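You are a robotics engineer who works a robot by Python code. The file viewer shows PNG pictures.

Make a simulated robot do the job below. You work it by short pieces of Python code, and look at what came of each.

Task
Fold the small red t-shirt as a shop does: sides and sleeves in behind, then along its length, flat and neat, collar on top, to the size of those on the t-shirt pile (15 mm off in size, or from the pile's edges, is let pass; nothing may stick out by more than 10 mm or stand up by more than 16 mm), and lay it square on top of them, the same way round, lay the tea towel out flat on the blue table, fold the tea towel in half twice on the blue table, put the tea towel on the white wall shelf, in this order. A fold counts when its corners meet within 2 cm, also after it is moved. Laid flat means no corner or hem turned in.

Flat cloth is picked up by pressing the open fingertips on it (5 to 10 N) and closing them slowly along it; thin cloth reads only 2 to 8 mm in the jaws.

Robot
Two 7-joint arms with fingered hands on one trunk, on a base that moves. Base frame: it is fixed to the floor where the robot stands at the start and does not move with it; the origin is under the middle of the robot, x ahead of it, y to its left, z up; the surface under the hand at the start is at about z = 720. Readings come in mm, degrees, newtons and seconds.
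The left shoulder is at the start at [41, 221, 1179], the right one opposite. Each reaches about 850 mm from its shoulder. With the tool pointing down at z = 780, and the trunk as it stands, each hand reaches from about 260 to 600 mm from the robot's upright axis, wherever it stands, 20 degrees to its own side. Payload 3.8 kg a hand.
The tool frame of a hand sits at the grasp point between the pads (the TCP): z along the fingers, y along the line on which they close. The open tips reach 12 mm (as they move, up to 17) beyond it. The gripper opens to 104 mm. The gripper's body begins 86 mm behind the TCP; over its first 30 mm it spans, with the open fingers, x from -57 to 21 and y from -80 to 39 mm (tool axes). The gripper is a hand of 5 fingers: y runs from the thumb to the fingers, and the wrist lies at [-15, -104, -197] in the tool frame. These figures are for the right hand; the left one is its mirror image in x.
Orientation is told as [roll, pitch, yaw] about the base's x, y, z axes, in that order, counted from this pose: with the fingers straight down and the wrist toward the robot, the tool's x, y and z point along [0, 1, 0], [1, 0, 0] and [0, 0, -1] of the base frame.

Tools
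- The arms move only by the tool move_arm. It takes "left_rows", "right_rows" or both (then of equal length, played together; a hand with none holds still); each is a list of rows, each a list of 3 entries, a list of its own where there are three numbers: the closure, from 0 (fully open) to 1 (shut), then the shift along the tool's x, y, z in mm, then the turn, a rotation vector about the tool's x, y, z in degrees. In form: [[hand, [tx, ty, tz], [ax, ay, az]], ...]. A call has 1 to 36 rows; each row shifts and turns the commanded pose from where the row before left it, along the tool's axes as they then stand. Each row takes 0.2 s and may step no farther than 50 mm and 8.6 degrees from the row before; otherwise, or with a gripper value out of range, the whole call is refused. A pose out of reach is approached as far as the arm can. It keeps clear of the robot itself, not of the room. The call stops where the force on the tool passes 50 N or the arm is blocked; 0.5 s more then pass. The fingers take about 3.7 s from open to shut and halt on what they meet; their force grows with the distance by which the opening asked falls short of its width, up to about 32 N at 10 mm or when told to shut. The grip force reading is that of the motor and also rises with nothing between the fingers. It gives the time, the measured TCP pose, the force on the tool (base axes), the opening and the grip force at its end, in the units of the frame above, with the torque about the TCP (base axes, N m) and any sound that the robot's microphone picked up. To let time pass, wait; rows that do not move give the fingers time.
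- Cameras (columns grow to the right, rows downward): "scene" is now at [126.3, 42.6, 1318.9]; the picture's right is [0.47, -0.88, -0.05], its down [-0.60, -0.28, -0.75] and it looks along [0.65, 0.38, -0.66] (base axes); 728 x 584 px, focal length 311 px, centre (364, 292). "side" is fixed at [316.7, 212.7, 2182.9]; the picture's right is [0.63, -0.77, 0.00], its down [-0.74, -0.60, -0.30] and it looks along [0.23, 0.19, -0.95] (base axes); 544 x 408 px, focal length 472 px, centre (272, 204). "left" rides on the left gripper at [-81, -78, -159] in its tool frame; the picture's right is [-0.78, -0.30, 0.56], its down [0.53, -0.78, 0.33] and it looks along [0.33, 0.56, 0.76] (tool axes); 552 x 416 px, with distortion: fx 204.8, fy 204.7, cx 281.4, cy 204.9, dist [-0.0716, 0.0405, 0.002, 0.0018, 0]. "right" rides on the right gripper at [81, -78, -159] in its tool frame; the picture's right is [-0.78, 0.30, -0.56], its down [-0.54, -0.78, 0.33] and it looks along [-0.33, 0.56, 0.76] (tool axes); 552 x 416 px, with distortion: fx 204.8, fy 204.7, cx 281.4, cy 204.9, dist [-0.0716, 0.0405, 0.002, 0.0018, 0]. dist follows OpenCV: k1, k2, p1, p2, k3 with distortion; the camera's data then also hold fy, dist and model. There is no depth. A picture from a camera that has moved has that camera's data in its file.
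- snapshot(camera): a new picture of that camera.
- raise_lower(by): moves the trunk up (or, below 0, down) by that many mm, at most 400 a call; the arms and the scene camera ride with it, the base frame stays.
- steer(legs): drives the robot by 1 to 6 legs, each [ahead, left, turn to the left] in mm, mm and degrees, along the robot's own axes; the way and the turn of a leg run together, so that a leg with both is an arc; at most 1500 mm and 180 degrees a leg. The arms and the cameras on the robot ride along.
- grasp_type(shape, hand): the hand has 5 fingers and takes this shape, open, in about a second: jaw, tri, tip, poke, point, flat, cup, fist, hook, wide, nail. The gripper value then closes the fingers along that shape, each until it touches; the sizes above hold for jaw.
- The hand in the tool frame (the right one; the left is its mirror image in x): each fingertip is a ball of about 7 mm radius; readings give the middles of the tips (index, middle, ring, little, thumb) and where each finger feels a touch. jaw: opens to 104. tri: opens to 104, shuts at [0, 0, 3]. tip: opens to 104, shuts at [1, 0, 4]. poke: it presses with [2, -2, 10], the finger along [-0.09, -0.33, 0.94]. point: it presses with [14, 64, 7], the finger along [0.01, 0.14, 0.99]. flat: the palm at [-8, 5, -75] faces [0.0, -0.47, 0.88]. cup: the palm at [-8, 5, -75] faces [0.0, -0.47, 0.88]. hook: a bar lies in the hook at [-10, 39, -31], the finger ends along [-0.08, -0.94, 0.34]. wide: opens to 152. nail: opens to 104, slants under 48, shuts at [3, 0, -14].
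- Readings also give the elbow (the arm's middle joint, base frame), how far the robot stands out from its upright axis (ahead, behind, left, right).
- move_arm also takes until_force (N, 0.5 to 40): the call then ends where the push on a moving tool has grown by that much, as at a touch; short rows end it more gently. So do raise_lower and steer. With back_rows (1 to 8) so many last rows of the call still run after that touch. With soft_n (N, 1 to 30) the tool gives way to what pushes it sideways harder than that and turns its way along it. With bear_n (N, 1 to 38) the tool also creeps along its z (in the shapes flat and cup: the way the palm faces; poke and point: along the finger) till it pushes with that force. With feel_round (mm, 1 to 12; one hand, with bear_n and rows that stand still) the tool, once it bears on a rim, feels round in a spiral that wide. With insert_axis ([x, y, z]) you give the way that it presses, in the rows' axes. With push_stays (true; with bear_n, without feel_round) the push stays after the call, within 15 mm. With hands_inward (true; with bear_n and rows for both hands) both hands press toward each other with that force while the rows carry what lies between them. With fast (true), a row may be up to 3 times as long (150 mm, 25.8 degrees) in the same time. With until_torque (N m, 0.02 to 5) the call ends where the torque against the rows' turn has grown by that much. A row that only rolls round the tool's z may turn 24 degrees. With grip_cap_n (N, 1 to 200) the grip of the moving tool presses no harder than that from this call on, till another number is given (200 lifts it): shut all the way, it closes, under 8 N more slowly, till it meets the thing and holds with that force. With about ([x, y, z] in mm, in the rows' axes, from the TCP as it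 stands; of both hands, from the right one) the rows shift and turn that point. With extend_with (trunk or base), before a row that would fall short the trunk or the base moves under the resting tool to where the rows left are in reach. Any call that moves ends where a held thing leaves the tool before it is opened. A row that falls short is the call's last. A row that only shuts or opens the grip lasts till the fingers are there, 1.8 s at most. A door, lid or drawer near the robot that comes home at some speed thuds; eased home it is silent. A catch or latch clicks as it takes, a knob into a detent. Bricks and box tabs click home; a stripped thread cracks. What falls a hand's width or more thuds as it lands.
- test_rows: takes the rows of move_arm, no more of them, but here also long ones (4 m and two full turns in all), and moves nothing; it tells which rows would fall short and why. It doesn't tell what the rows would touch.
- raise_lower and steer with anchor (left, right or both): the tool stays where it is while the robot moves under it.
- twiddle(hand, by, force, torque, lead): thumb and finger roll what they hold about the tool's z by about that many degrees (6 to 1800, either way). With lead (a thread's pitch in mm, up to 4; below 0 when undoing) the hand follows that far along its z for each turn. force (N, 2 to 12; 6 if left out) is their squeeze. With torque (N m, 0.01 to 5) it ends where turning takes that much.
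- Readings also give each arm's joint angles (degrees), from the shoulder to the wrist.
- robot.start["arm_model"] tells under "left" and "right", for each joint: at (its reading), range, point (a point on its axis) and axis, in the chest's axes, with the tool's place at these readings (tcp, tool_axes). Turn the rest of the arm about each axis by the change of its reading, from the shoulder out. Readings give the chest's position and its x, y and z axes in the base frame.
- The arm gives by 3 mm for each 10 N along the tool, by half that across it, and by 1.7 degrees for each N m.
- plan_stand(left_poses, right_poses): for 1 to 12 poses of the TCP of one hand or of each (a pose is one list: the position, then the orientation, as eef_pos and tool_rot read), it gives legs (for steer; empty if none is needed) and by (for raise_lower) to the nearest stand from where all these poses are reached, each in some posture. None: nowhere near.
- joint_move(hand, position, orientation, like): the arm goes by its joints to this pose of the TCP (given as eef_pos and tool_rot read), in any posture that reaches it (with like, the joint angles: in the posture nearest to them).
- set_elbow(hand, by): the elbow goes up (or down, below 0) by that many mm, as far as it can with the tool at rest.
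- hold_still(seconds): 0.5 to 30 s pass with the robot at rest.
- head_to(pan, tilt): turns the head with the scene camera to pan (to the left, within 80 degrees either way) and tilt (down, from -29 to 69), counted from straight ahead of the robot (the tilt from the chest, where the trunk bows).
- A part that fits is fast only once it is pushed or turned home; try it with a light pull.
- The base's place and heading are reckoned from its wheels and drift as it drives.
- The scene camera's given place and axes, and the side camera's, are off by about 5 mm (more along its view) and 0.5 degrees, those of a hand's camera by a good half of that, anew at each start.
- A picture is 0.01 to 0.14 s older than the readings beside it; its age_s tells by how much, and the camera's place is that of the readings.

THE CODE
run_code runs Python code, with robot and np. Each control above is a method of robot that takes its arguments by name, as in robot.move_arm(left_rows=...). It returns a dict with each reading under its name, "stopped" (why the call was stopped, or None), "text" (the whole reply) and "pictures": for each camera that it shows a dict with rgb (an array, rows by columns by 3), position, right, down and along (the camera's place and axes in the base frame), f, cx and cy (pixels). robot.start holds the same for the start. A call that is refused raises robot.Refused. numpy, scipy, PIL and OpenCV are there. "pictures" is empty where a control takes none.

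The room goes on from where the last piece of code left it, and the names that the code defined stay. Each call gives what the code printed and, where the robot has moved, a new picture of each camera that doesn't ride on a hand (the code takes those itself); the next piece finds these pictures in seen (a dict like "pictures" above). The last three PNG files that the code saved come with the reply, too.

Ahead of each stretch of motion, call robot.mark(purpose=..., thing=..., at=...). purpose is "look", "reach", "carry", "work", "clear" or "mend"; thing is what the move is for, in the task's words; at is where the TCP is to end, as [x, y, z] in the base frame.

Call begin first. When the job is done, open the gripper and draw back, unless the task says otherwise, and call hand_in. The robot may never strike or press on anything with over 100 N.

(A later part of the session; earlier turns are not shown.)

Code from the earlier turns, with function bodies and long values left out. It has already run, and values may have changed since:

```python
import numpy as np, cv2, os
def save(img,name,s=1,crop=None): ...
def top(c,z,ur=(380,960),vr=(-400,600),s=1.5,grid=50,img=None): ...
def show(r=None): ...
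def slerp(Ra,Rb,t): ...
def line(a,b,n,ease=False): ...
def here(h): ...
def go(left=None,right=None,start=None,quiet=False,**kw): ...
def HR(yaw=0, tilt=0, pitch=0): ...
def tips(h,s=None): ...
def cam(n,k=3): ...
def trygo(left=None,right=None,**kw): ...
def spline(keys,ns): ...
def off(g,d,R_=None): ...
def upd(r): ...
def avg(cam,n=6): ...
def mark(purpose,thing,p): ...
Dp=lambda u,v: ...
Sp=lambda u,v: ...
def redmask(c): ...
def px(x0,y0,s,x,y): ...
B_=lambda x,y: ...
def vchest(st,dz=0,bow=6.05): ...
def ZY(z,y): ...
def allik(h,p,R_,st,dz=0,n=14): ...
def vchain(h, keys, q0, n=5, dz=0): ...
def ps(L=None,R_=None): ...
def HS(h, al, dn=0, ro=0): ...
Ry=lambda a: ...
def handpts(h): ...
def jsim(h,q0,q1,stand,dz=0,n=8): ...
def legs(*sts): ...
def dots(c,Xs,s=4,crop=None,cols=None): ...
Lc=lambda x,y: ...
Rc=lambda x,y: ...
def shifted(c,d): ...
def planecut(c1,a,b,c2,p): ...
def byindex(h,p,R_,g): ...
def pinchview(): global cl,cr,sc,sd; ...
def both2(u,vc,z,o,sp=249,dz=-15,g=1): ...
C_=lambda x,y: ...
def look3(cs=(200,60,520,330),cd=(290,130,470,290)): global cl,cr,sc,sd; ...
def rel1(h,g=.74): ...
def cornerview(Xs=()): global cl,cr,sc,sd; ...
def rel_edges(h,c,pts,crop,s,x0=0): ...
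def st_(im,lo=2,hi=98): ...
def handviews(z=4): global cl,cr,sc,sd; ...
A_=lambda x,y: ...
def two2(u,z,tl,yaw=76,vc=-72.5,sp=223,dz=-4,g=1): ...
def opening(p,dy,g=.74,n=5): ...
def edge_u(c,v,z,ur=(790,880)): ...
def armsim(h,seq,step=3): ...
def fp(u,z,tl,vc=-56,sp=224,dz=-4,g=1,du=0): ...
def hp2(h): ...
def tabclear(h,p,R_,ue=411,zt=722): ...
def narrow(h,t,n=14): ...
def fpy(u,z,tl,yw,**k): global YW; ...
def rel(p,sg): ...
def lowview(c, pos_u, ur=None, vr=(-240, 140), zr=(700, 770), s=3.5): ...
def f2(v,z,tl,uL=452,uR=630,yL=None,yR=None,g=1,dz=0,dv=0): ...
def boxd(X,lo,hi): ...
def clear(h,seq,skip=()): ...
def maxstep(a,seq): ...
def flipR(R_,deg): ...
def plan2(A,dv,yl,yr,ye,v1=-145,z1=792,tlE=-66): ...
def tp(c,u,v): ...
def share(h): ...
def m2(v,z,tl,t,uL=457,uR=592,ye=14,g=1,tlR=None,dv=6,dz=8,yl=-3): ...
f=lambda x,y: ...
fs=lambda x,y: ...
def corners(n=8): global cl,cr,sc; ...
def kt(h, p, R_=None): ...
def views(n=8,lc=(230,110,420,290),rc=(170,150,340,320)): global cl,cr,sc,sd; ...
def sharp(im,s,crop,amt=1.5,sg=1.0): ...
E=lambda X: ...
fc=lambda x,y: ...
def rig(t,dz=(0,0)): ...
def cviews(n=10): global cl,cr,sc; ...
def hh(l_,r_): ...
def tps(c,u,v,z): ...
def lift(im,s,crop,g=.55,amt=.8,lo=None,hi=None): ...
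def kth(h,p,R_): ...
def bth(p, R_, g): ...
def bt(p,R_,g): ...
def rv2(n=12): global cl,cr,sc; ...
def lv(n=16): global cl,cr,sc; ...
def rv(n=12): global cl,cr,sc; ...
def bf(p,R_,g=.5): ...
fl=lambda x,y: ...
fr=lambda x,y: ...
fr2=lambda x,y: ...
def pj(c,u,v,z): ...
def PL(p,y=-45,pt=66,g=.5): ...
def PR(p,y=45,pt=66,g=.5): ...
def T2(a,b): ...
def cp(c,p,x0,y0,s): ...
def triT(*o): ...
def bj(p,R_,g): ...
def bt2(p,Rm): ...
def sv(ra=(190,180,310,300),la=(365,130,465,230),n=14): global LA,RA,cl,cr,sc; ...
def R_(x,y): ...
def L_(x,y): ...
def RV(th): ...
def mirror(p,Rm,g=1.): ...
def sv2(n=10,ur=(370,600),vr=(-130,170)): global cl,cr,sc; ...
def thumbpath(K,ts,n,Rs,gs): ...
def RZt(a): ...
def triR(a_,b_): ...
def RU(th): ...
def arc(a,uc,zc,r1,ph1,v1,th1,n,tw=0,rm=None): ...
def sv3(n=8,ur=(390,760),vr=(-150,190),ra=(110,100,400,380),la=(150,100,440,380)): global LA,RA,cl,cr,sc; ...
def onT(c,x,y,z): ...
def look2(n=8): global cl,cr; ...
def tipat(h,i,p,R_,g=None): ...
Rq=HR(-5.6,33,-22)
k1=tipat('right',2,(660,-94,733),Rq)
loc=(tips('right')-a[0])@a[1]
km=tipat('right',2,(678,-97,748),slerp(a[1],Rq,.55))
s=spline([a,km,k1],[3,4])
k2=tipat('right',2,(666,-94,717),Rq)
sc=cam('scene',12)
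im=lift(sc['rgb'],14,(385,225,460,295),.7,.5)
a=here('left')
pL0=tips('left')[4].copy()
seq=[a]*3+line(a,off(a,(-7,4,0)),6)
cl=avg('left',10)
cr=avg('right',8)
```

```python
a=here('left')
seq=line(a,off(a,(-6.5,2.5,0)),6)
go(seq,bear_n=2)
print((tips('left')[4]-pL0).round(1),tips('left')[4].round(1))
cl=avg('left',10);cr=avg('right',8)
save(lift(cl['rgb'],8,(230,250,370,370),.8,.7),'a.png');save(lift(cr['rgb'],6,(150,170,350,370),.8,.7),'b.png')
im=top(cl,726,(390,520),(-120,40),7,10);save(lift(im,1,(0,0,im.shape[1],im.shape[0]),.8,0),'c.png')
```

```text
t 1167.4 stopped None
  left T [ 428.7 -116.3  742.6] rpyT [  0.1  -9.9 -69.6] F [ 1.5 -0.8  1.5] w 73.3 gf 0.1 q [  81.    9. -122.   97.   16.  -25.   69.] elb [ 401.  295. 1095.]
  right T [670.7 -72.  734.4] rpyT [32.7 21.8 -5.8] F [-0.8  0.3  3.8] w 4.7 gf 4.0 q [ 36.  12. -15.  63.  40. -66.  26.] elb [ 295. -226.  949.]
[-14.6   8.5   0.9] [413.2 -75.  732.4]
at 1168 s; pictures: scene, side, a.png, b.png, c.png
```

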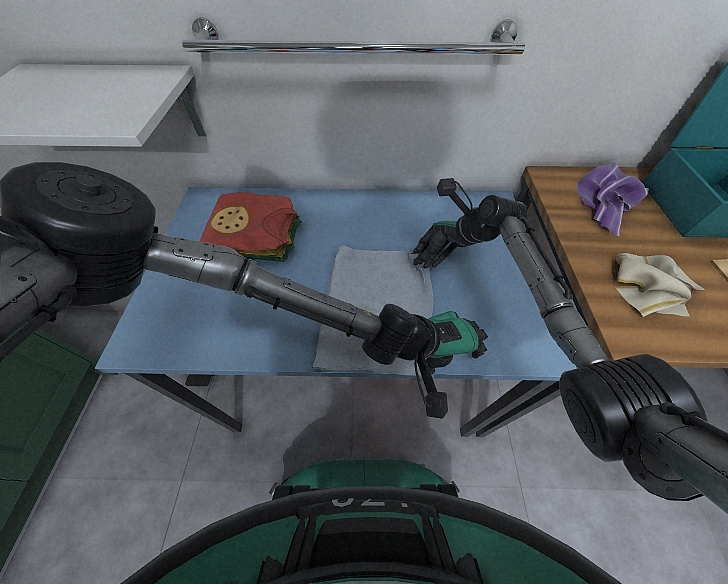

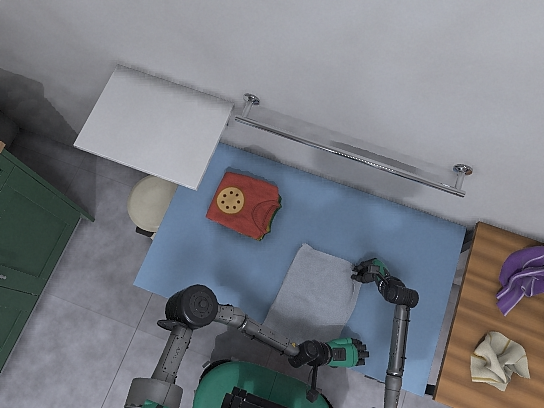

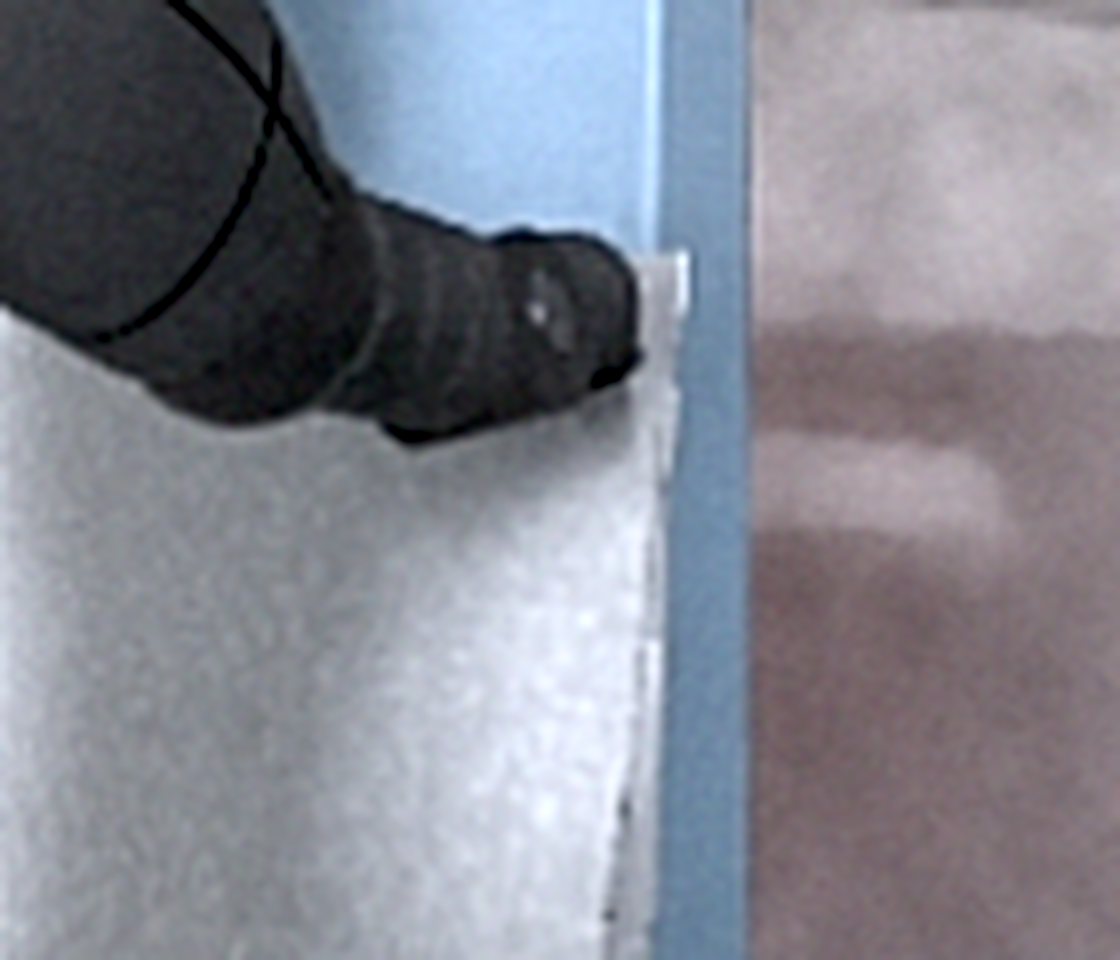

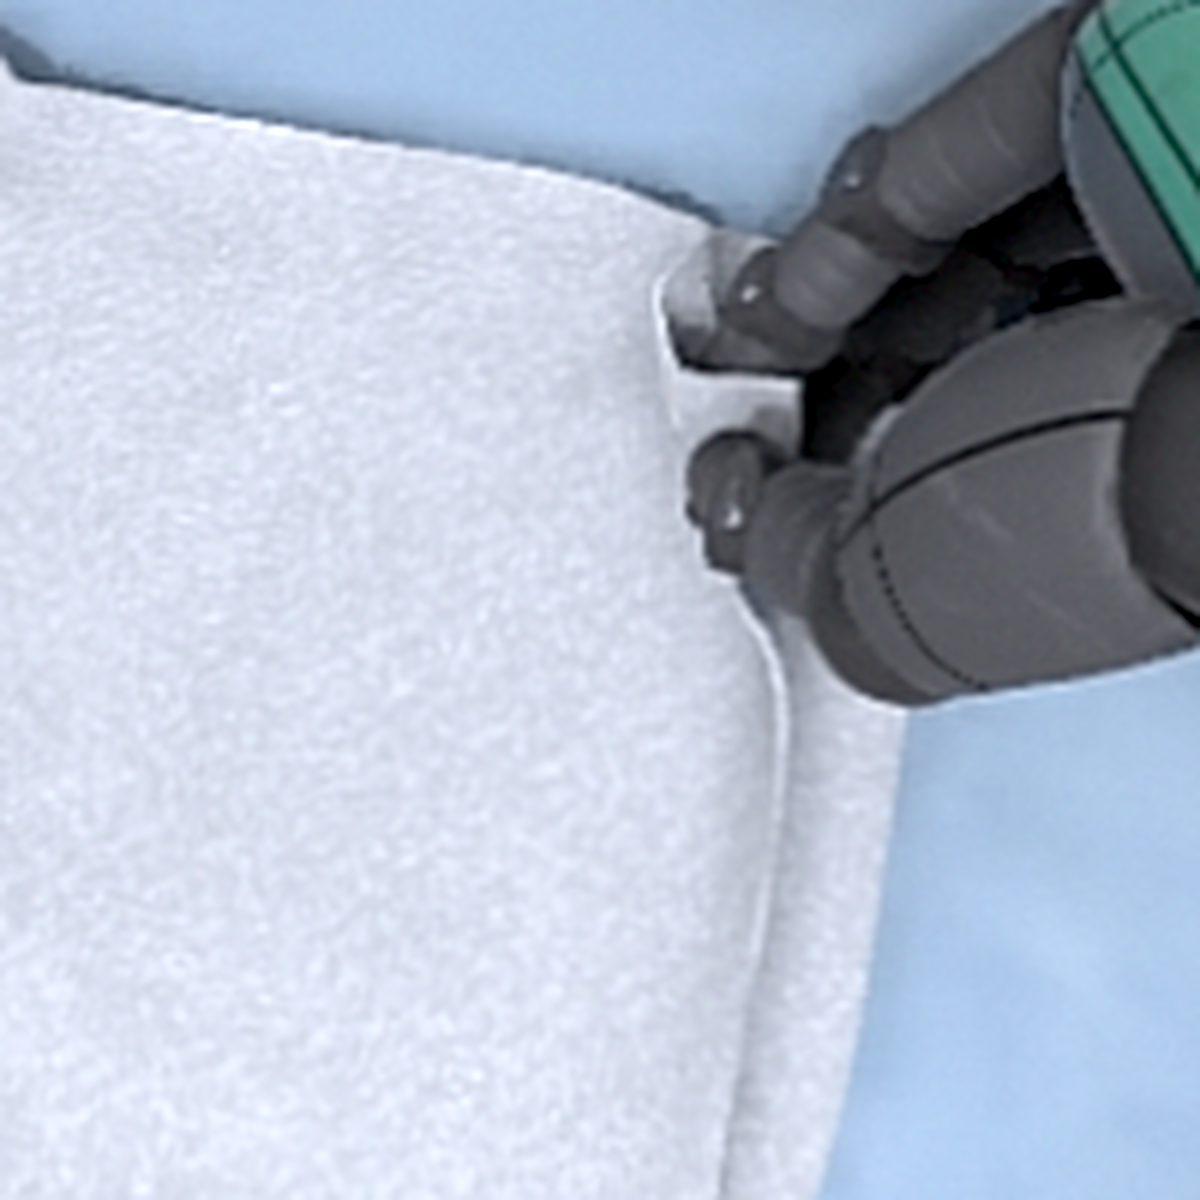

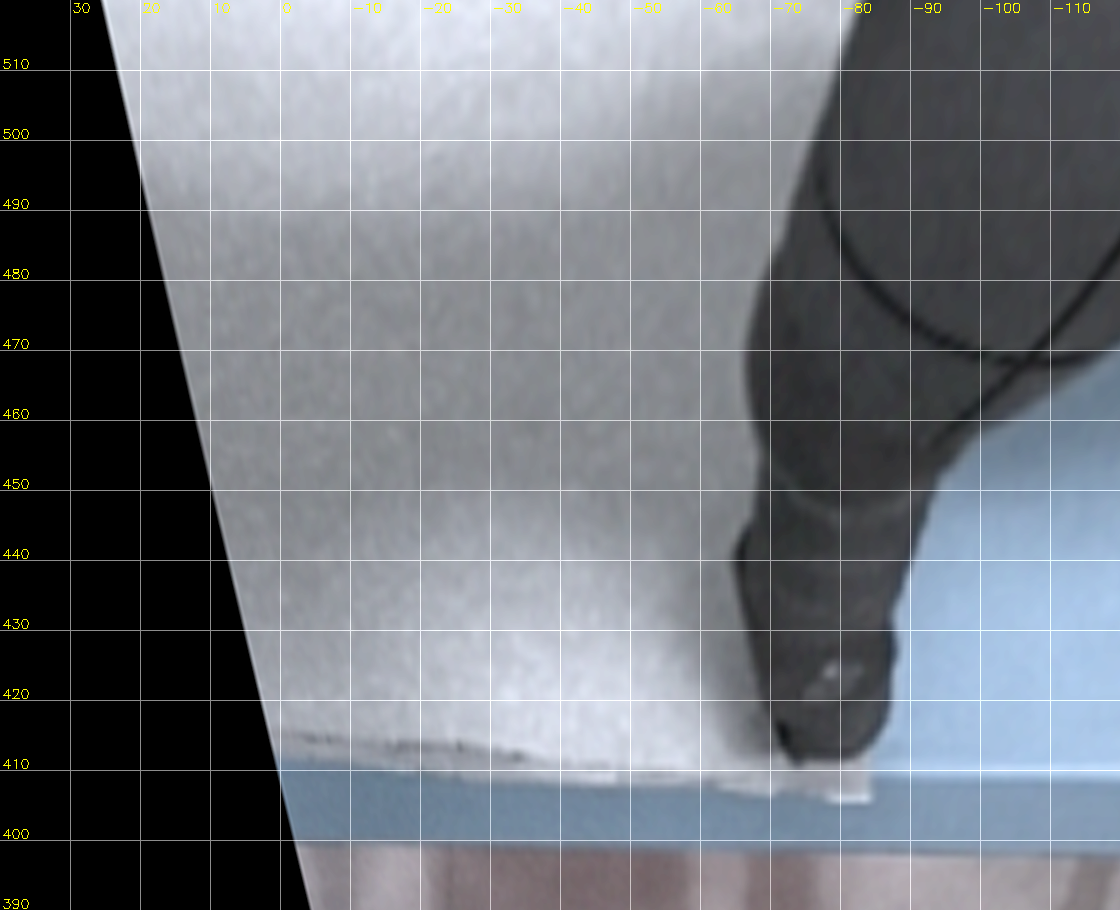

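```python
r=upd(robot.move_arm(left_rows=[[.3,[0,0,0],[0,0,0]]]*2,bear_n=4,push_stays=True))
a=here('right')
k1=off(a,(0,-3,10));k2=off(a,(3,-22,20),HR(-5.6,31,-26))
mark('work','tea towel',k2[0])
trygo(None,spline([a,k1,k2],[2,5]))
print(tips('right').round(1),tips('left')[4].round(1))
cr=avg('right',8);sc=cam('scene',12)
save(lift(cr['rgb'],4,(60,120,350,410),.8,.7),'b.png')
im=lift(sc['rgb'],14,(385,225,460,295),.7,.5);save(im,'a.png')
im=top(sc,724,(390,760),(-150,190),3.1,20);save(lift(im,1,(0,0,im.shape[1],im.shape[0]),.7,0),'c.png')
```

```text
t 1170.3 stopped None
  left T [ 428.8 -116.6  741.4] rpyT [  0.   -9.8 -69.6] F [0.5 0.3 2.7] w 70.2 gf 0.1 q [  81.    9. -122.   97.   16.  -25.   69.] elb [ 401.  294. 1095.]
  right T [673.3 -94.2 752.9] rpyT [31.4 26.4 -5.2] F [-0.5  0.4  0.2] w 4.7 gf 4.6 q [ 40.  14. -15.  59.  42. -73.  25.] elb [ 313. -232.  965.]
[[ 680.4  -87.5  751.2]
 [ 675.3 -101.9  742.1]
 [ 667.6 -116.4  739. ]
 [ 668.1 -136.4  740.8]
 [ 666.5  -93.2  755.1]] [414.1 -76.2 731.6]
at 1170 s; pictures: scene, side, b.png, a.png, c.png
```

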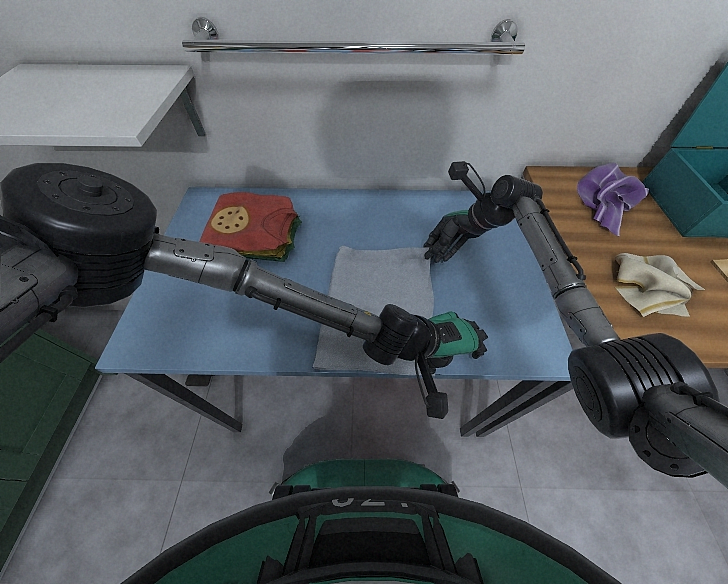

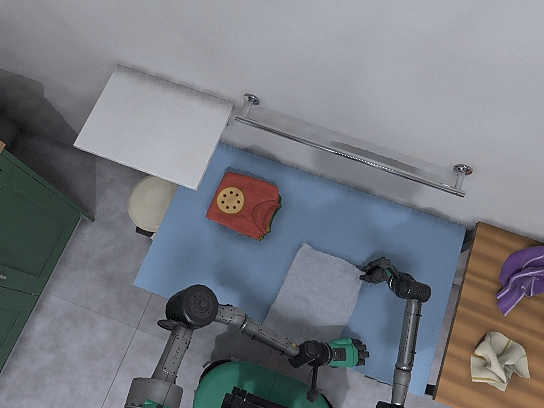

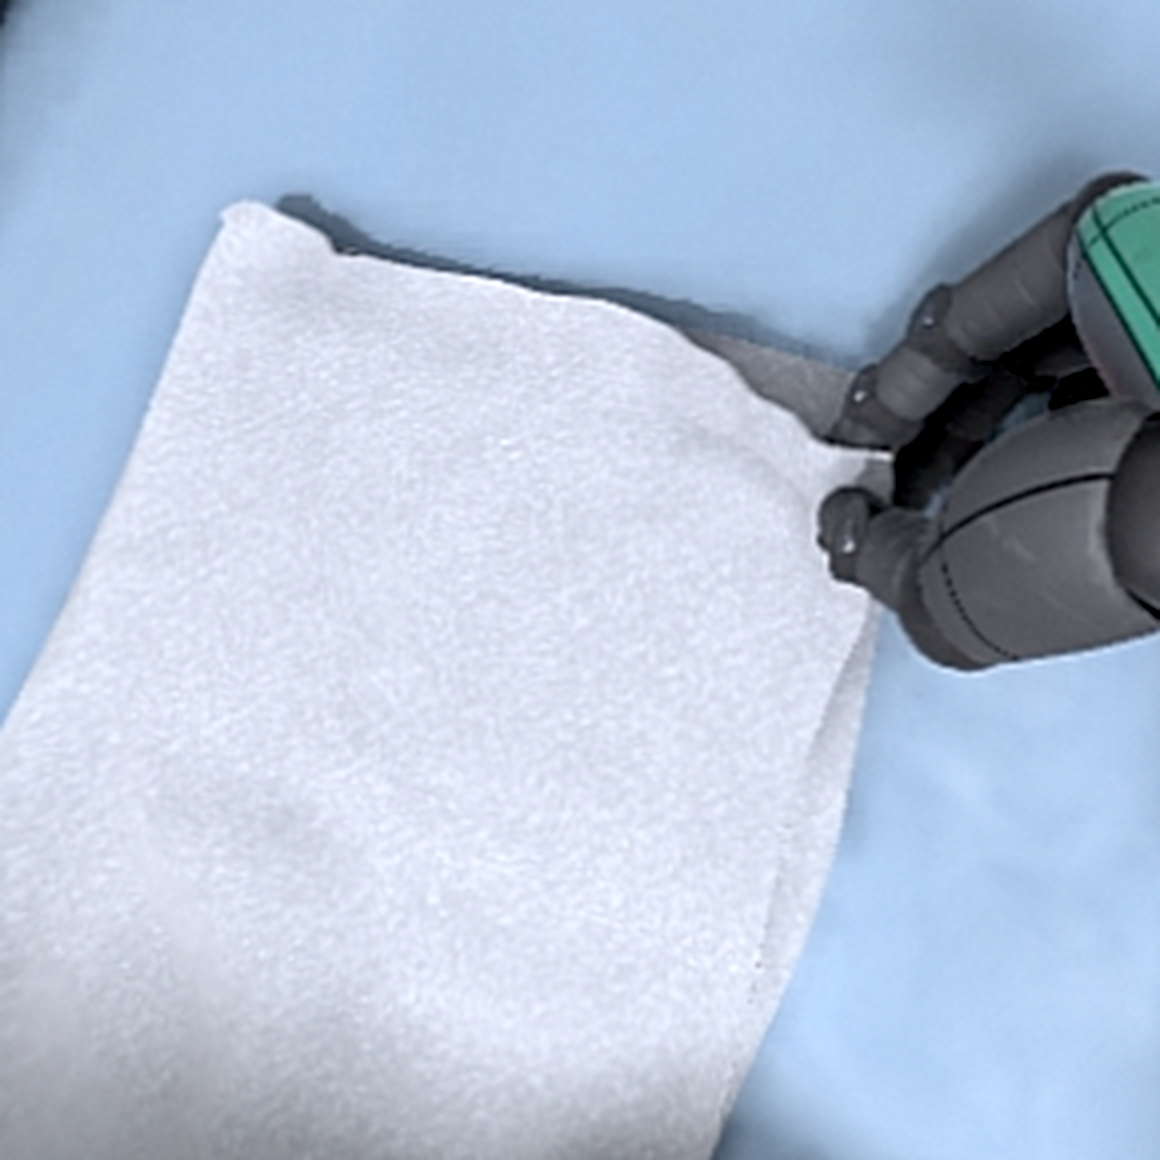

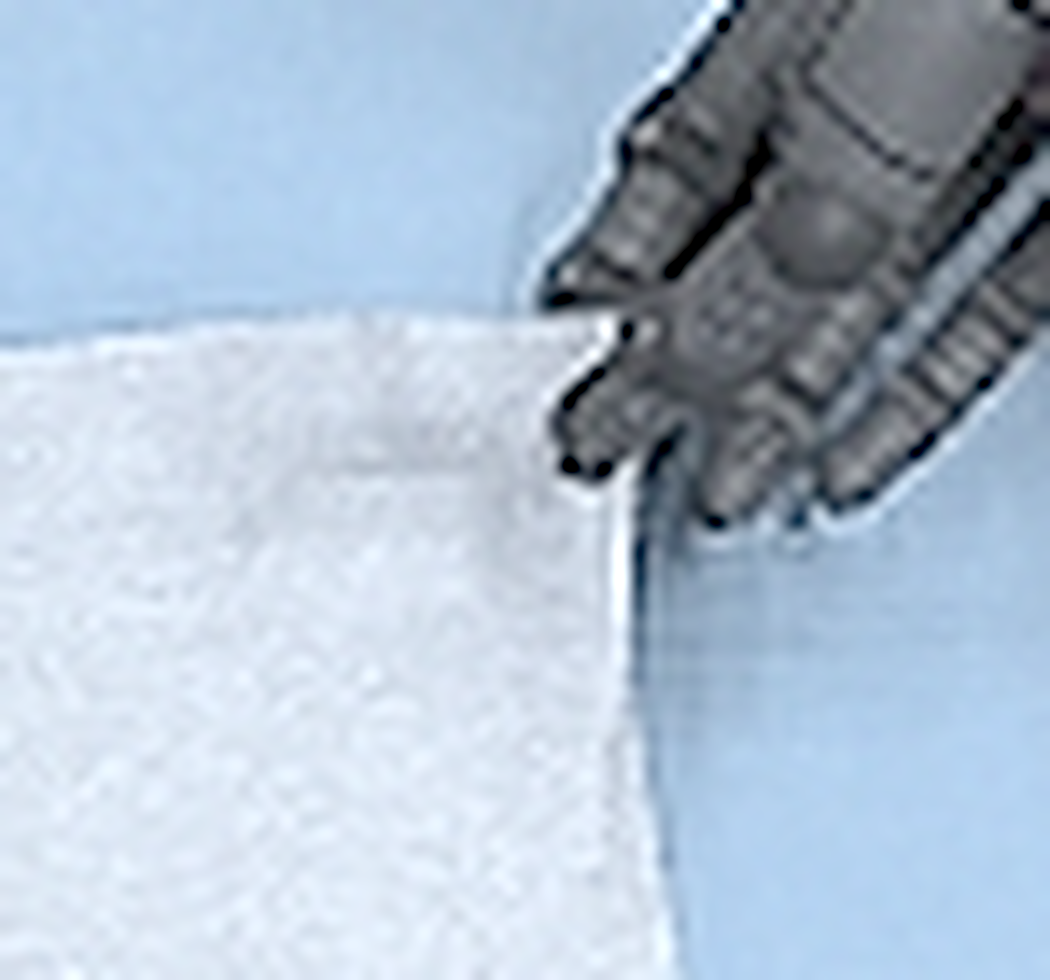

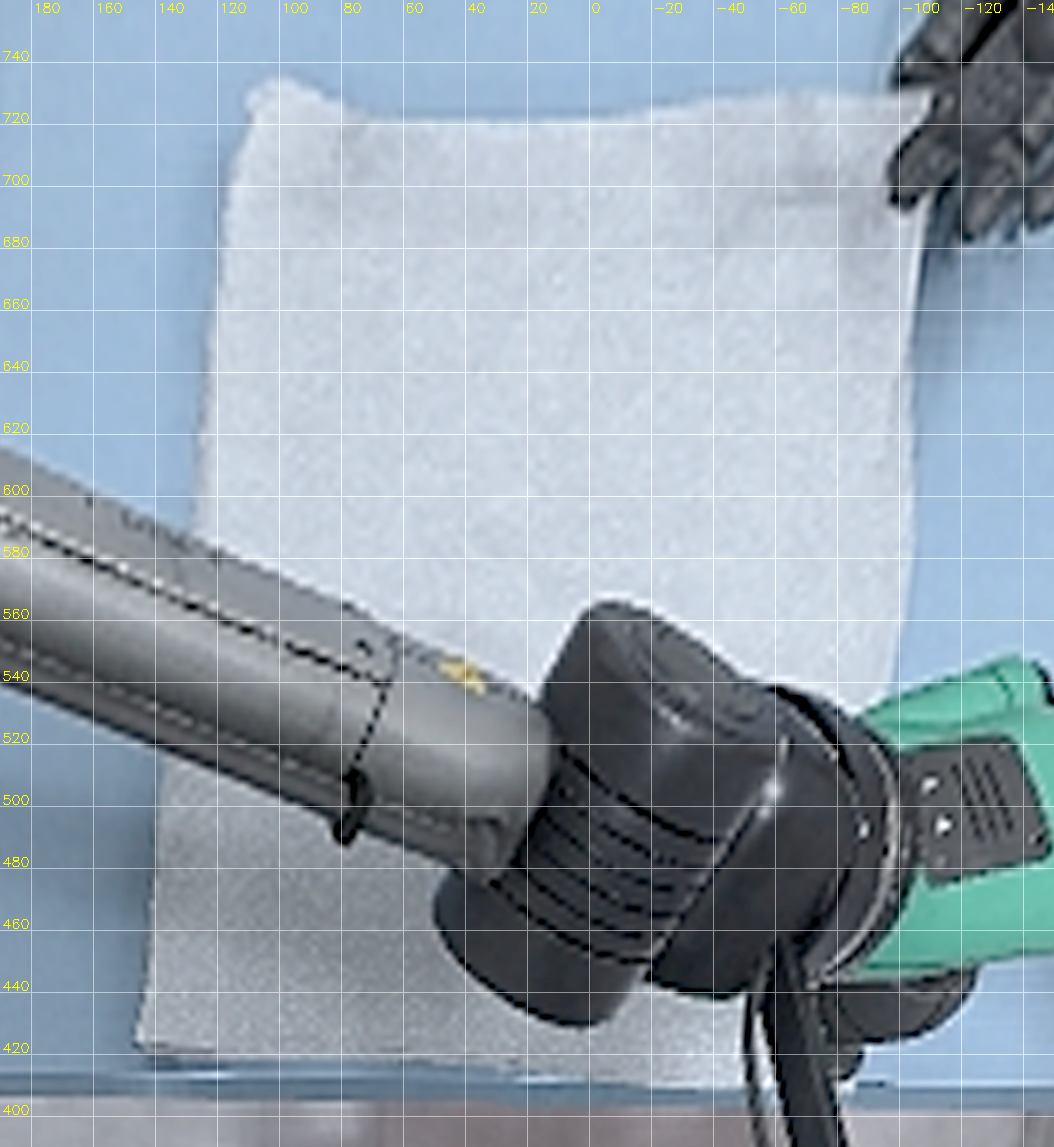

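```python
a=here('right');c0=top(cr,718,(520,760),(-150,150),3.9,20)
trygo(None,line(a,off(a,(5,-11,-3)),5,True))
cr=avg('right',8);sc=cam('scene',12)
save(lift(c0,1,(0,0,c0.shape[1],c0.shape[0]),.8,0),'a.png')
im=top(cr,718,(520,760),(-150,150),3.9,20);save(lift(im,1,(0,0,im.shape[1],im.shape[0]),.8,0),'b.png')
im=top(sc,724,(390,760),(-150,190),3.1,20);save(lift(im,1,(0,0,im.shape[1],im.shape[0]),.7,0),'c.png')
```

```text
t 1171.6 stopped None
  left T [ 428.9 -117.3  742.5] rpyT [  0.   -9.8 -69.6] F [ 0.7 -0.5  4. ] w 73.7 gf 0.2 q [  81.    9. -122.   97.   17.  -25.   69.] elb [ 401.  294. 1095.]
  right T [ 678.9 -105.1  749.9] rpyT [31.4 26.4 -5.2] F [-0.3  0.6  0.5] w 4.7 gf 4.0 q [ 42.  14. -15.  56.  43. -72.  23.] elb [ 319. -234.  970.]
at 1172 s; pictures: scene, side, a.png, b.png, c.png
```

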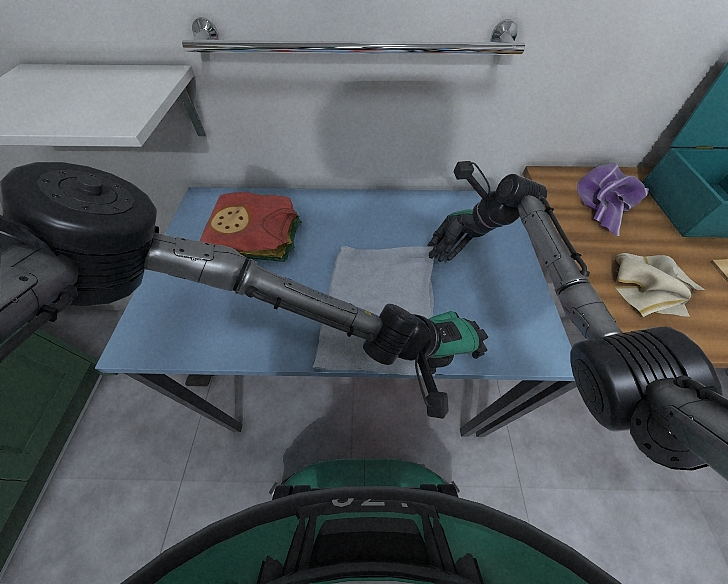

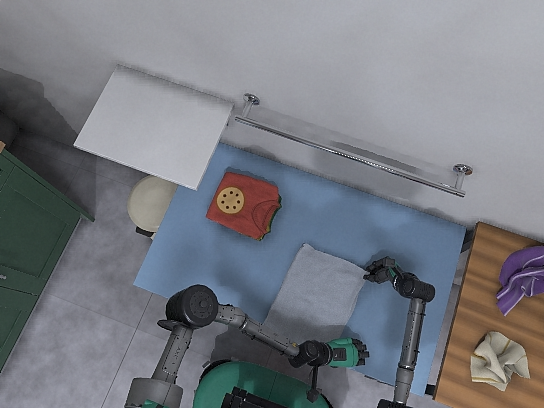

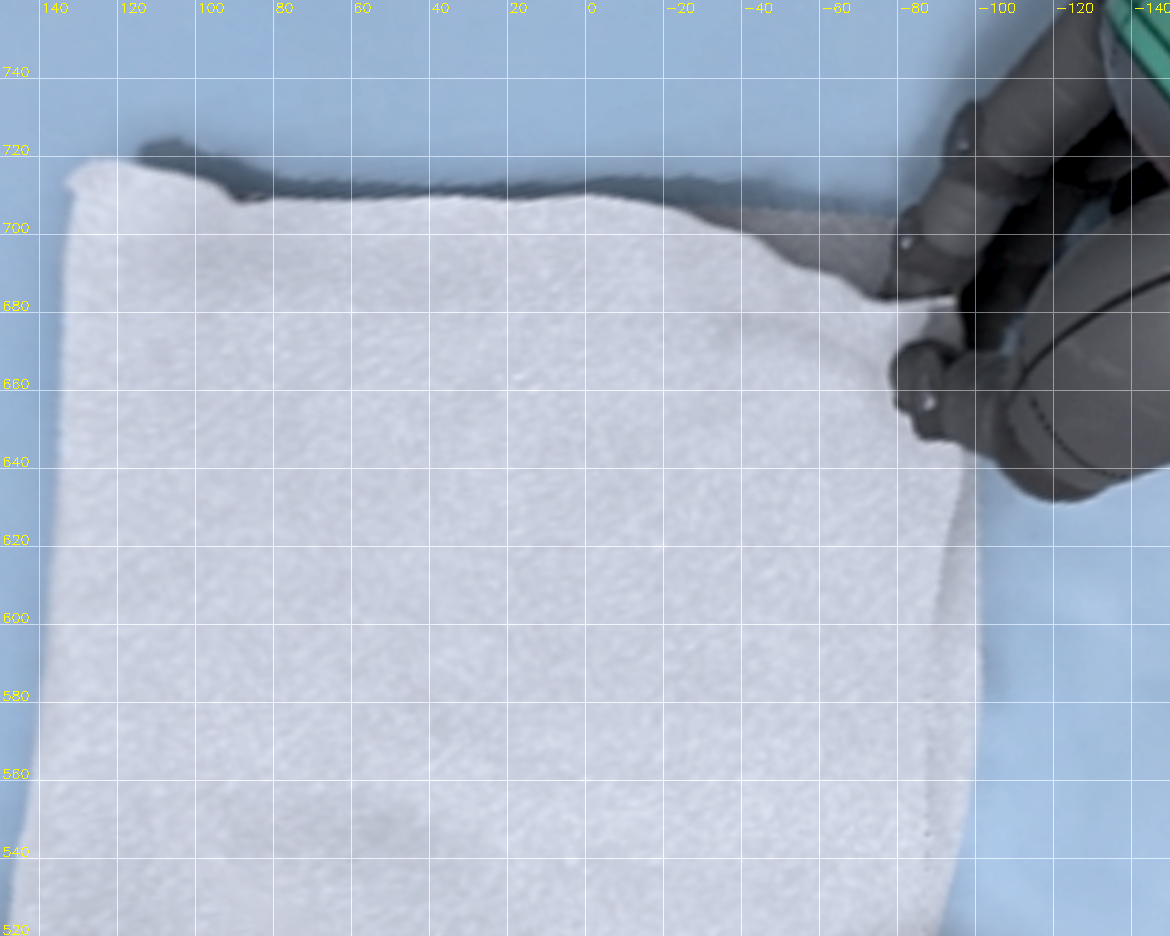

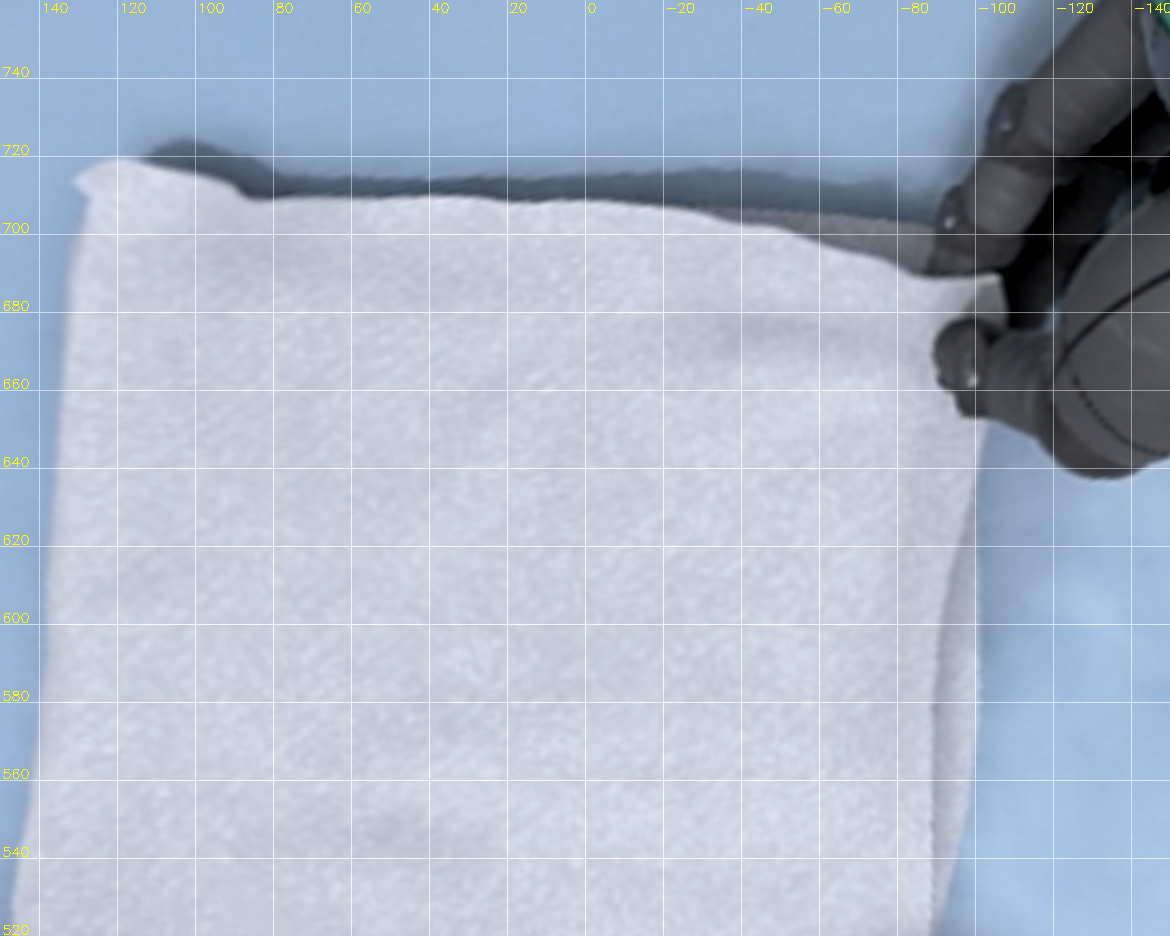

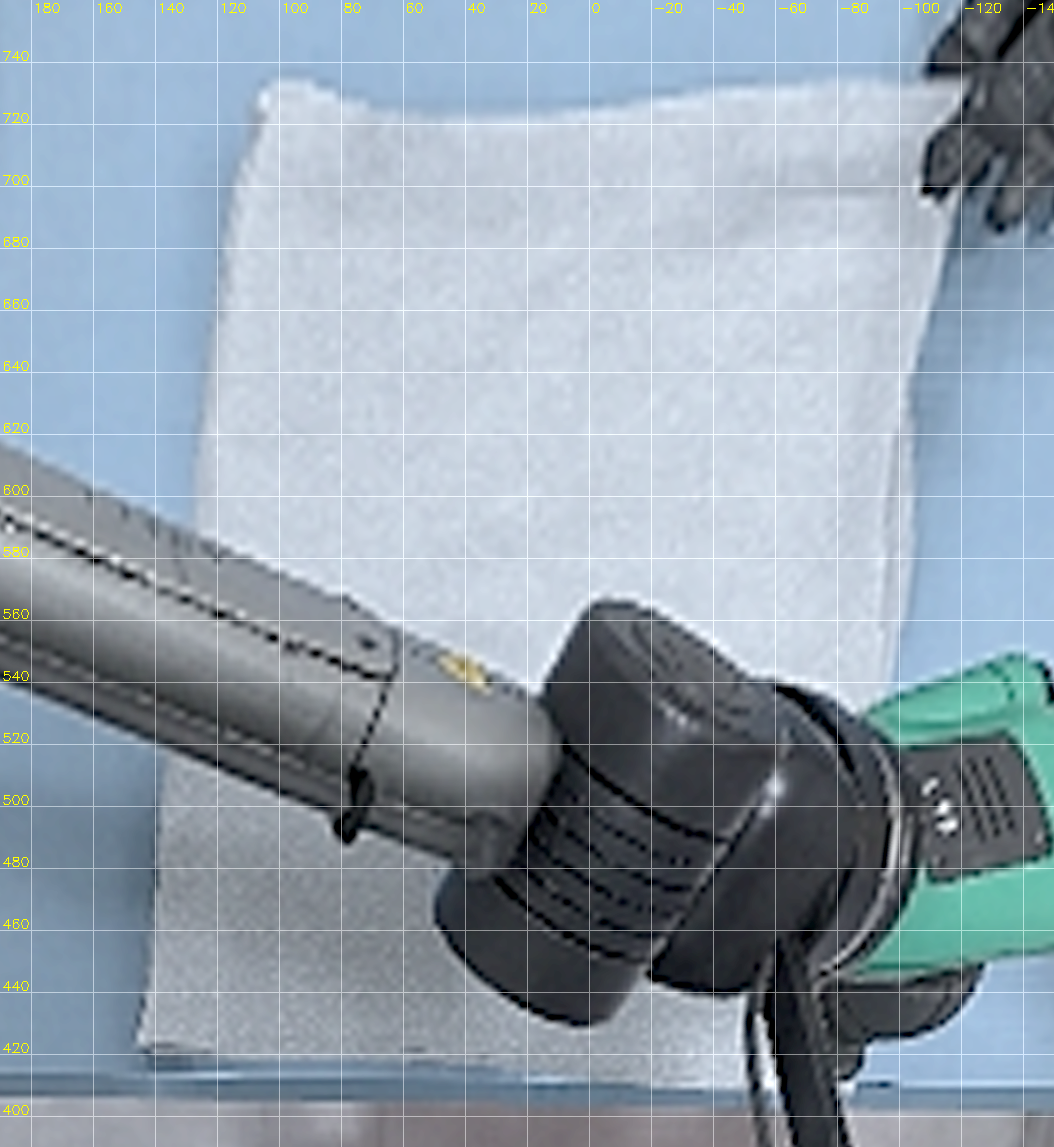

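```python
a=here('right');tp=tips('right')[4];print(tp.round(1))
Ro=HR(-5.6,28,-8)
s2=[]
for i in range(1,6):
    g=round(1-.36*i/5,3);t=i/5
    s2.append(bj(tp+[-1*t,0,4*t],slerp(a[1],Ro,t),g))
k3=bj(tp+[-12,-14,42],HR(0,26,2),.58);k4=bj(tp+[-50,-45,62],HR(8,24,10),.5)
s=s2+spline([s2[-1],k3,k4],[3,3])
print(maxstep(a,s),clear('right',s))
mark('clear','tea towel',k4[0])
trygo(None,s)
cr=avg('right',8);sc=cam('scene',12)
save(lift(cr['rgb'],4,(60,60,350,350),.8,.7),'a.png')
im=top(cr,718,(520,760),(-150,150),3.9,20);save(lift(im,1,(0,0,im.shape[1],im.shape[0]),.8,0),'b.png')
im=top(sc,724,(390,760),(-150,190),3.1,20);save(lift(im,1,(0,0,im.shape[1],im.shape[0]),.7,0),'c.png')
```

```text
[ 672.2 -104.1  752.1]
(np.float64(20.7), np.float64(3.9)) {'table': (12, 0, 5)}
t 1174.3 stopped None
  left T [ 428.9 -117.5  742.1] rpyT [  0.   -9.9 -69.6] F [ 1.  -0.9  3.5] w 71.8 gf 0.1 q [  81.    9. -122.   97.   16.  -25.   69.] elb [ 401.  294. 1095.]
  right T [ 654.  -145.3  822.4] rpyT [ 23.8 -10.2   8.2] F [-0.4  0.4  0.2] w 50.7 gf 0.0 q [ 18.  28.  -9.  94.  51. -53.   4.] elb [ 211. -305.  936.]
at 1174 s; pictures: scene, side, a.png, b.png, c.png
```

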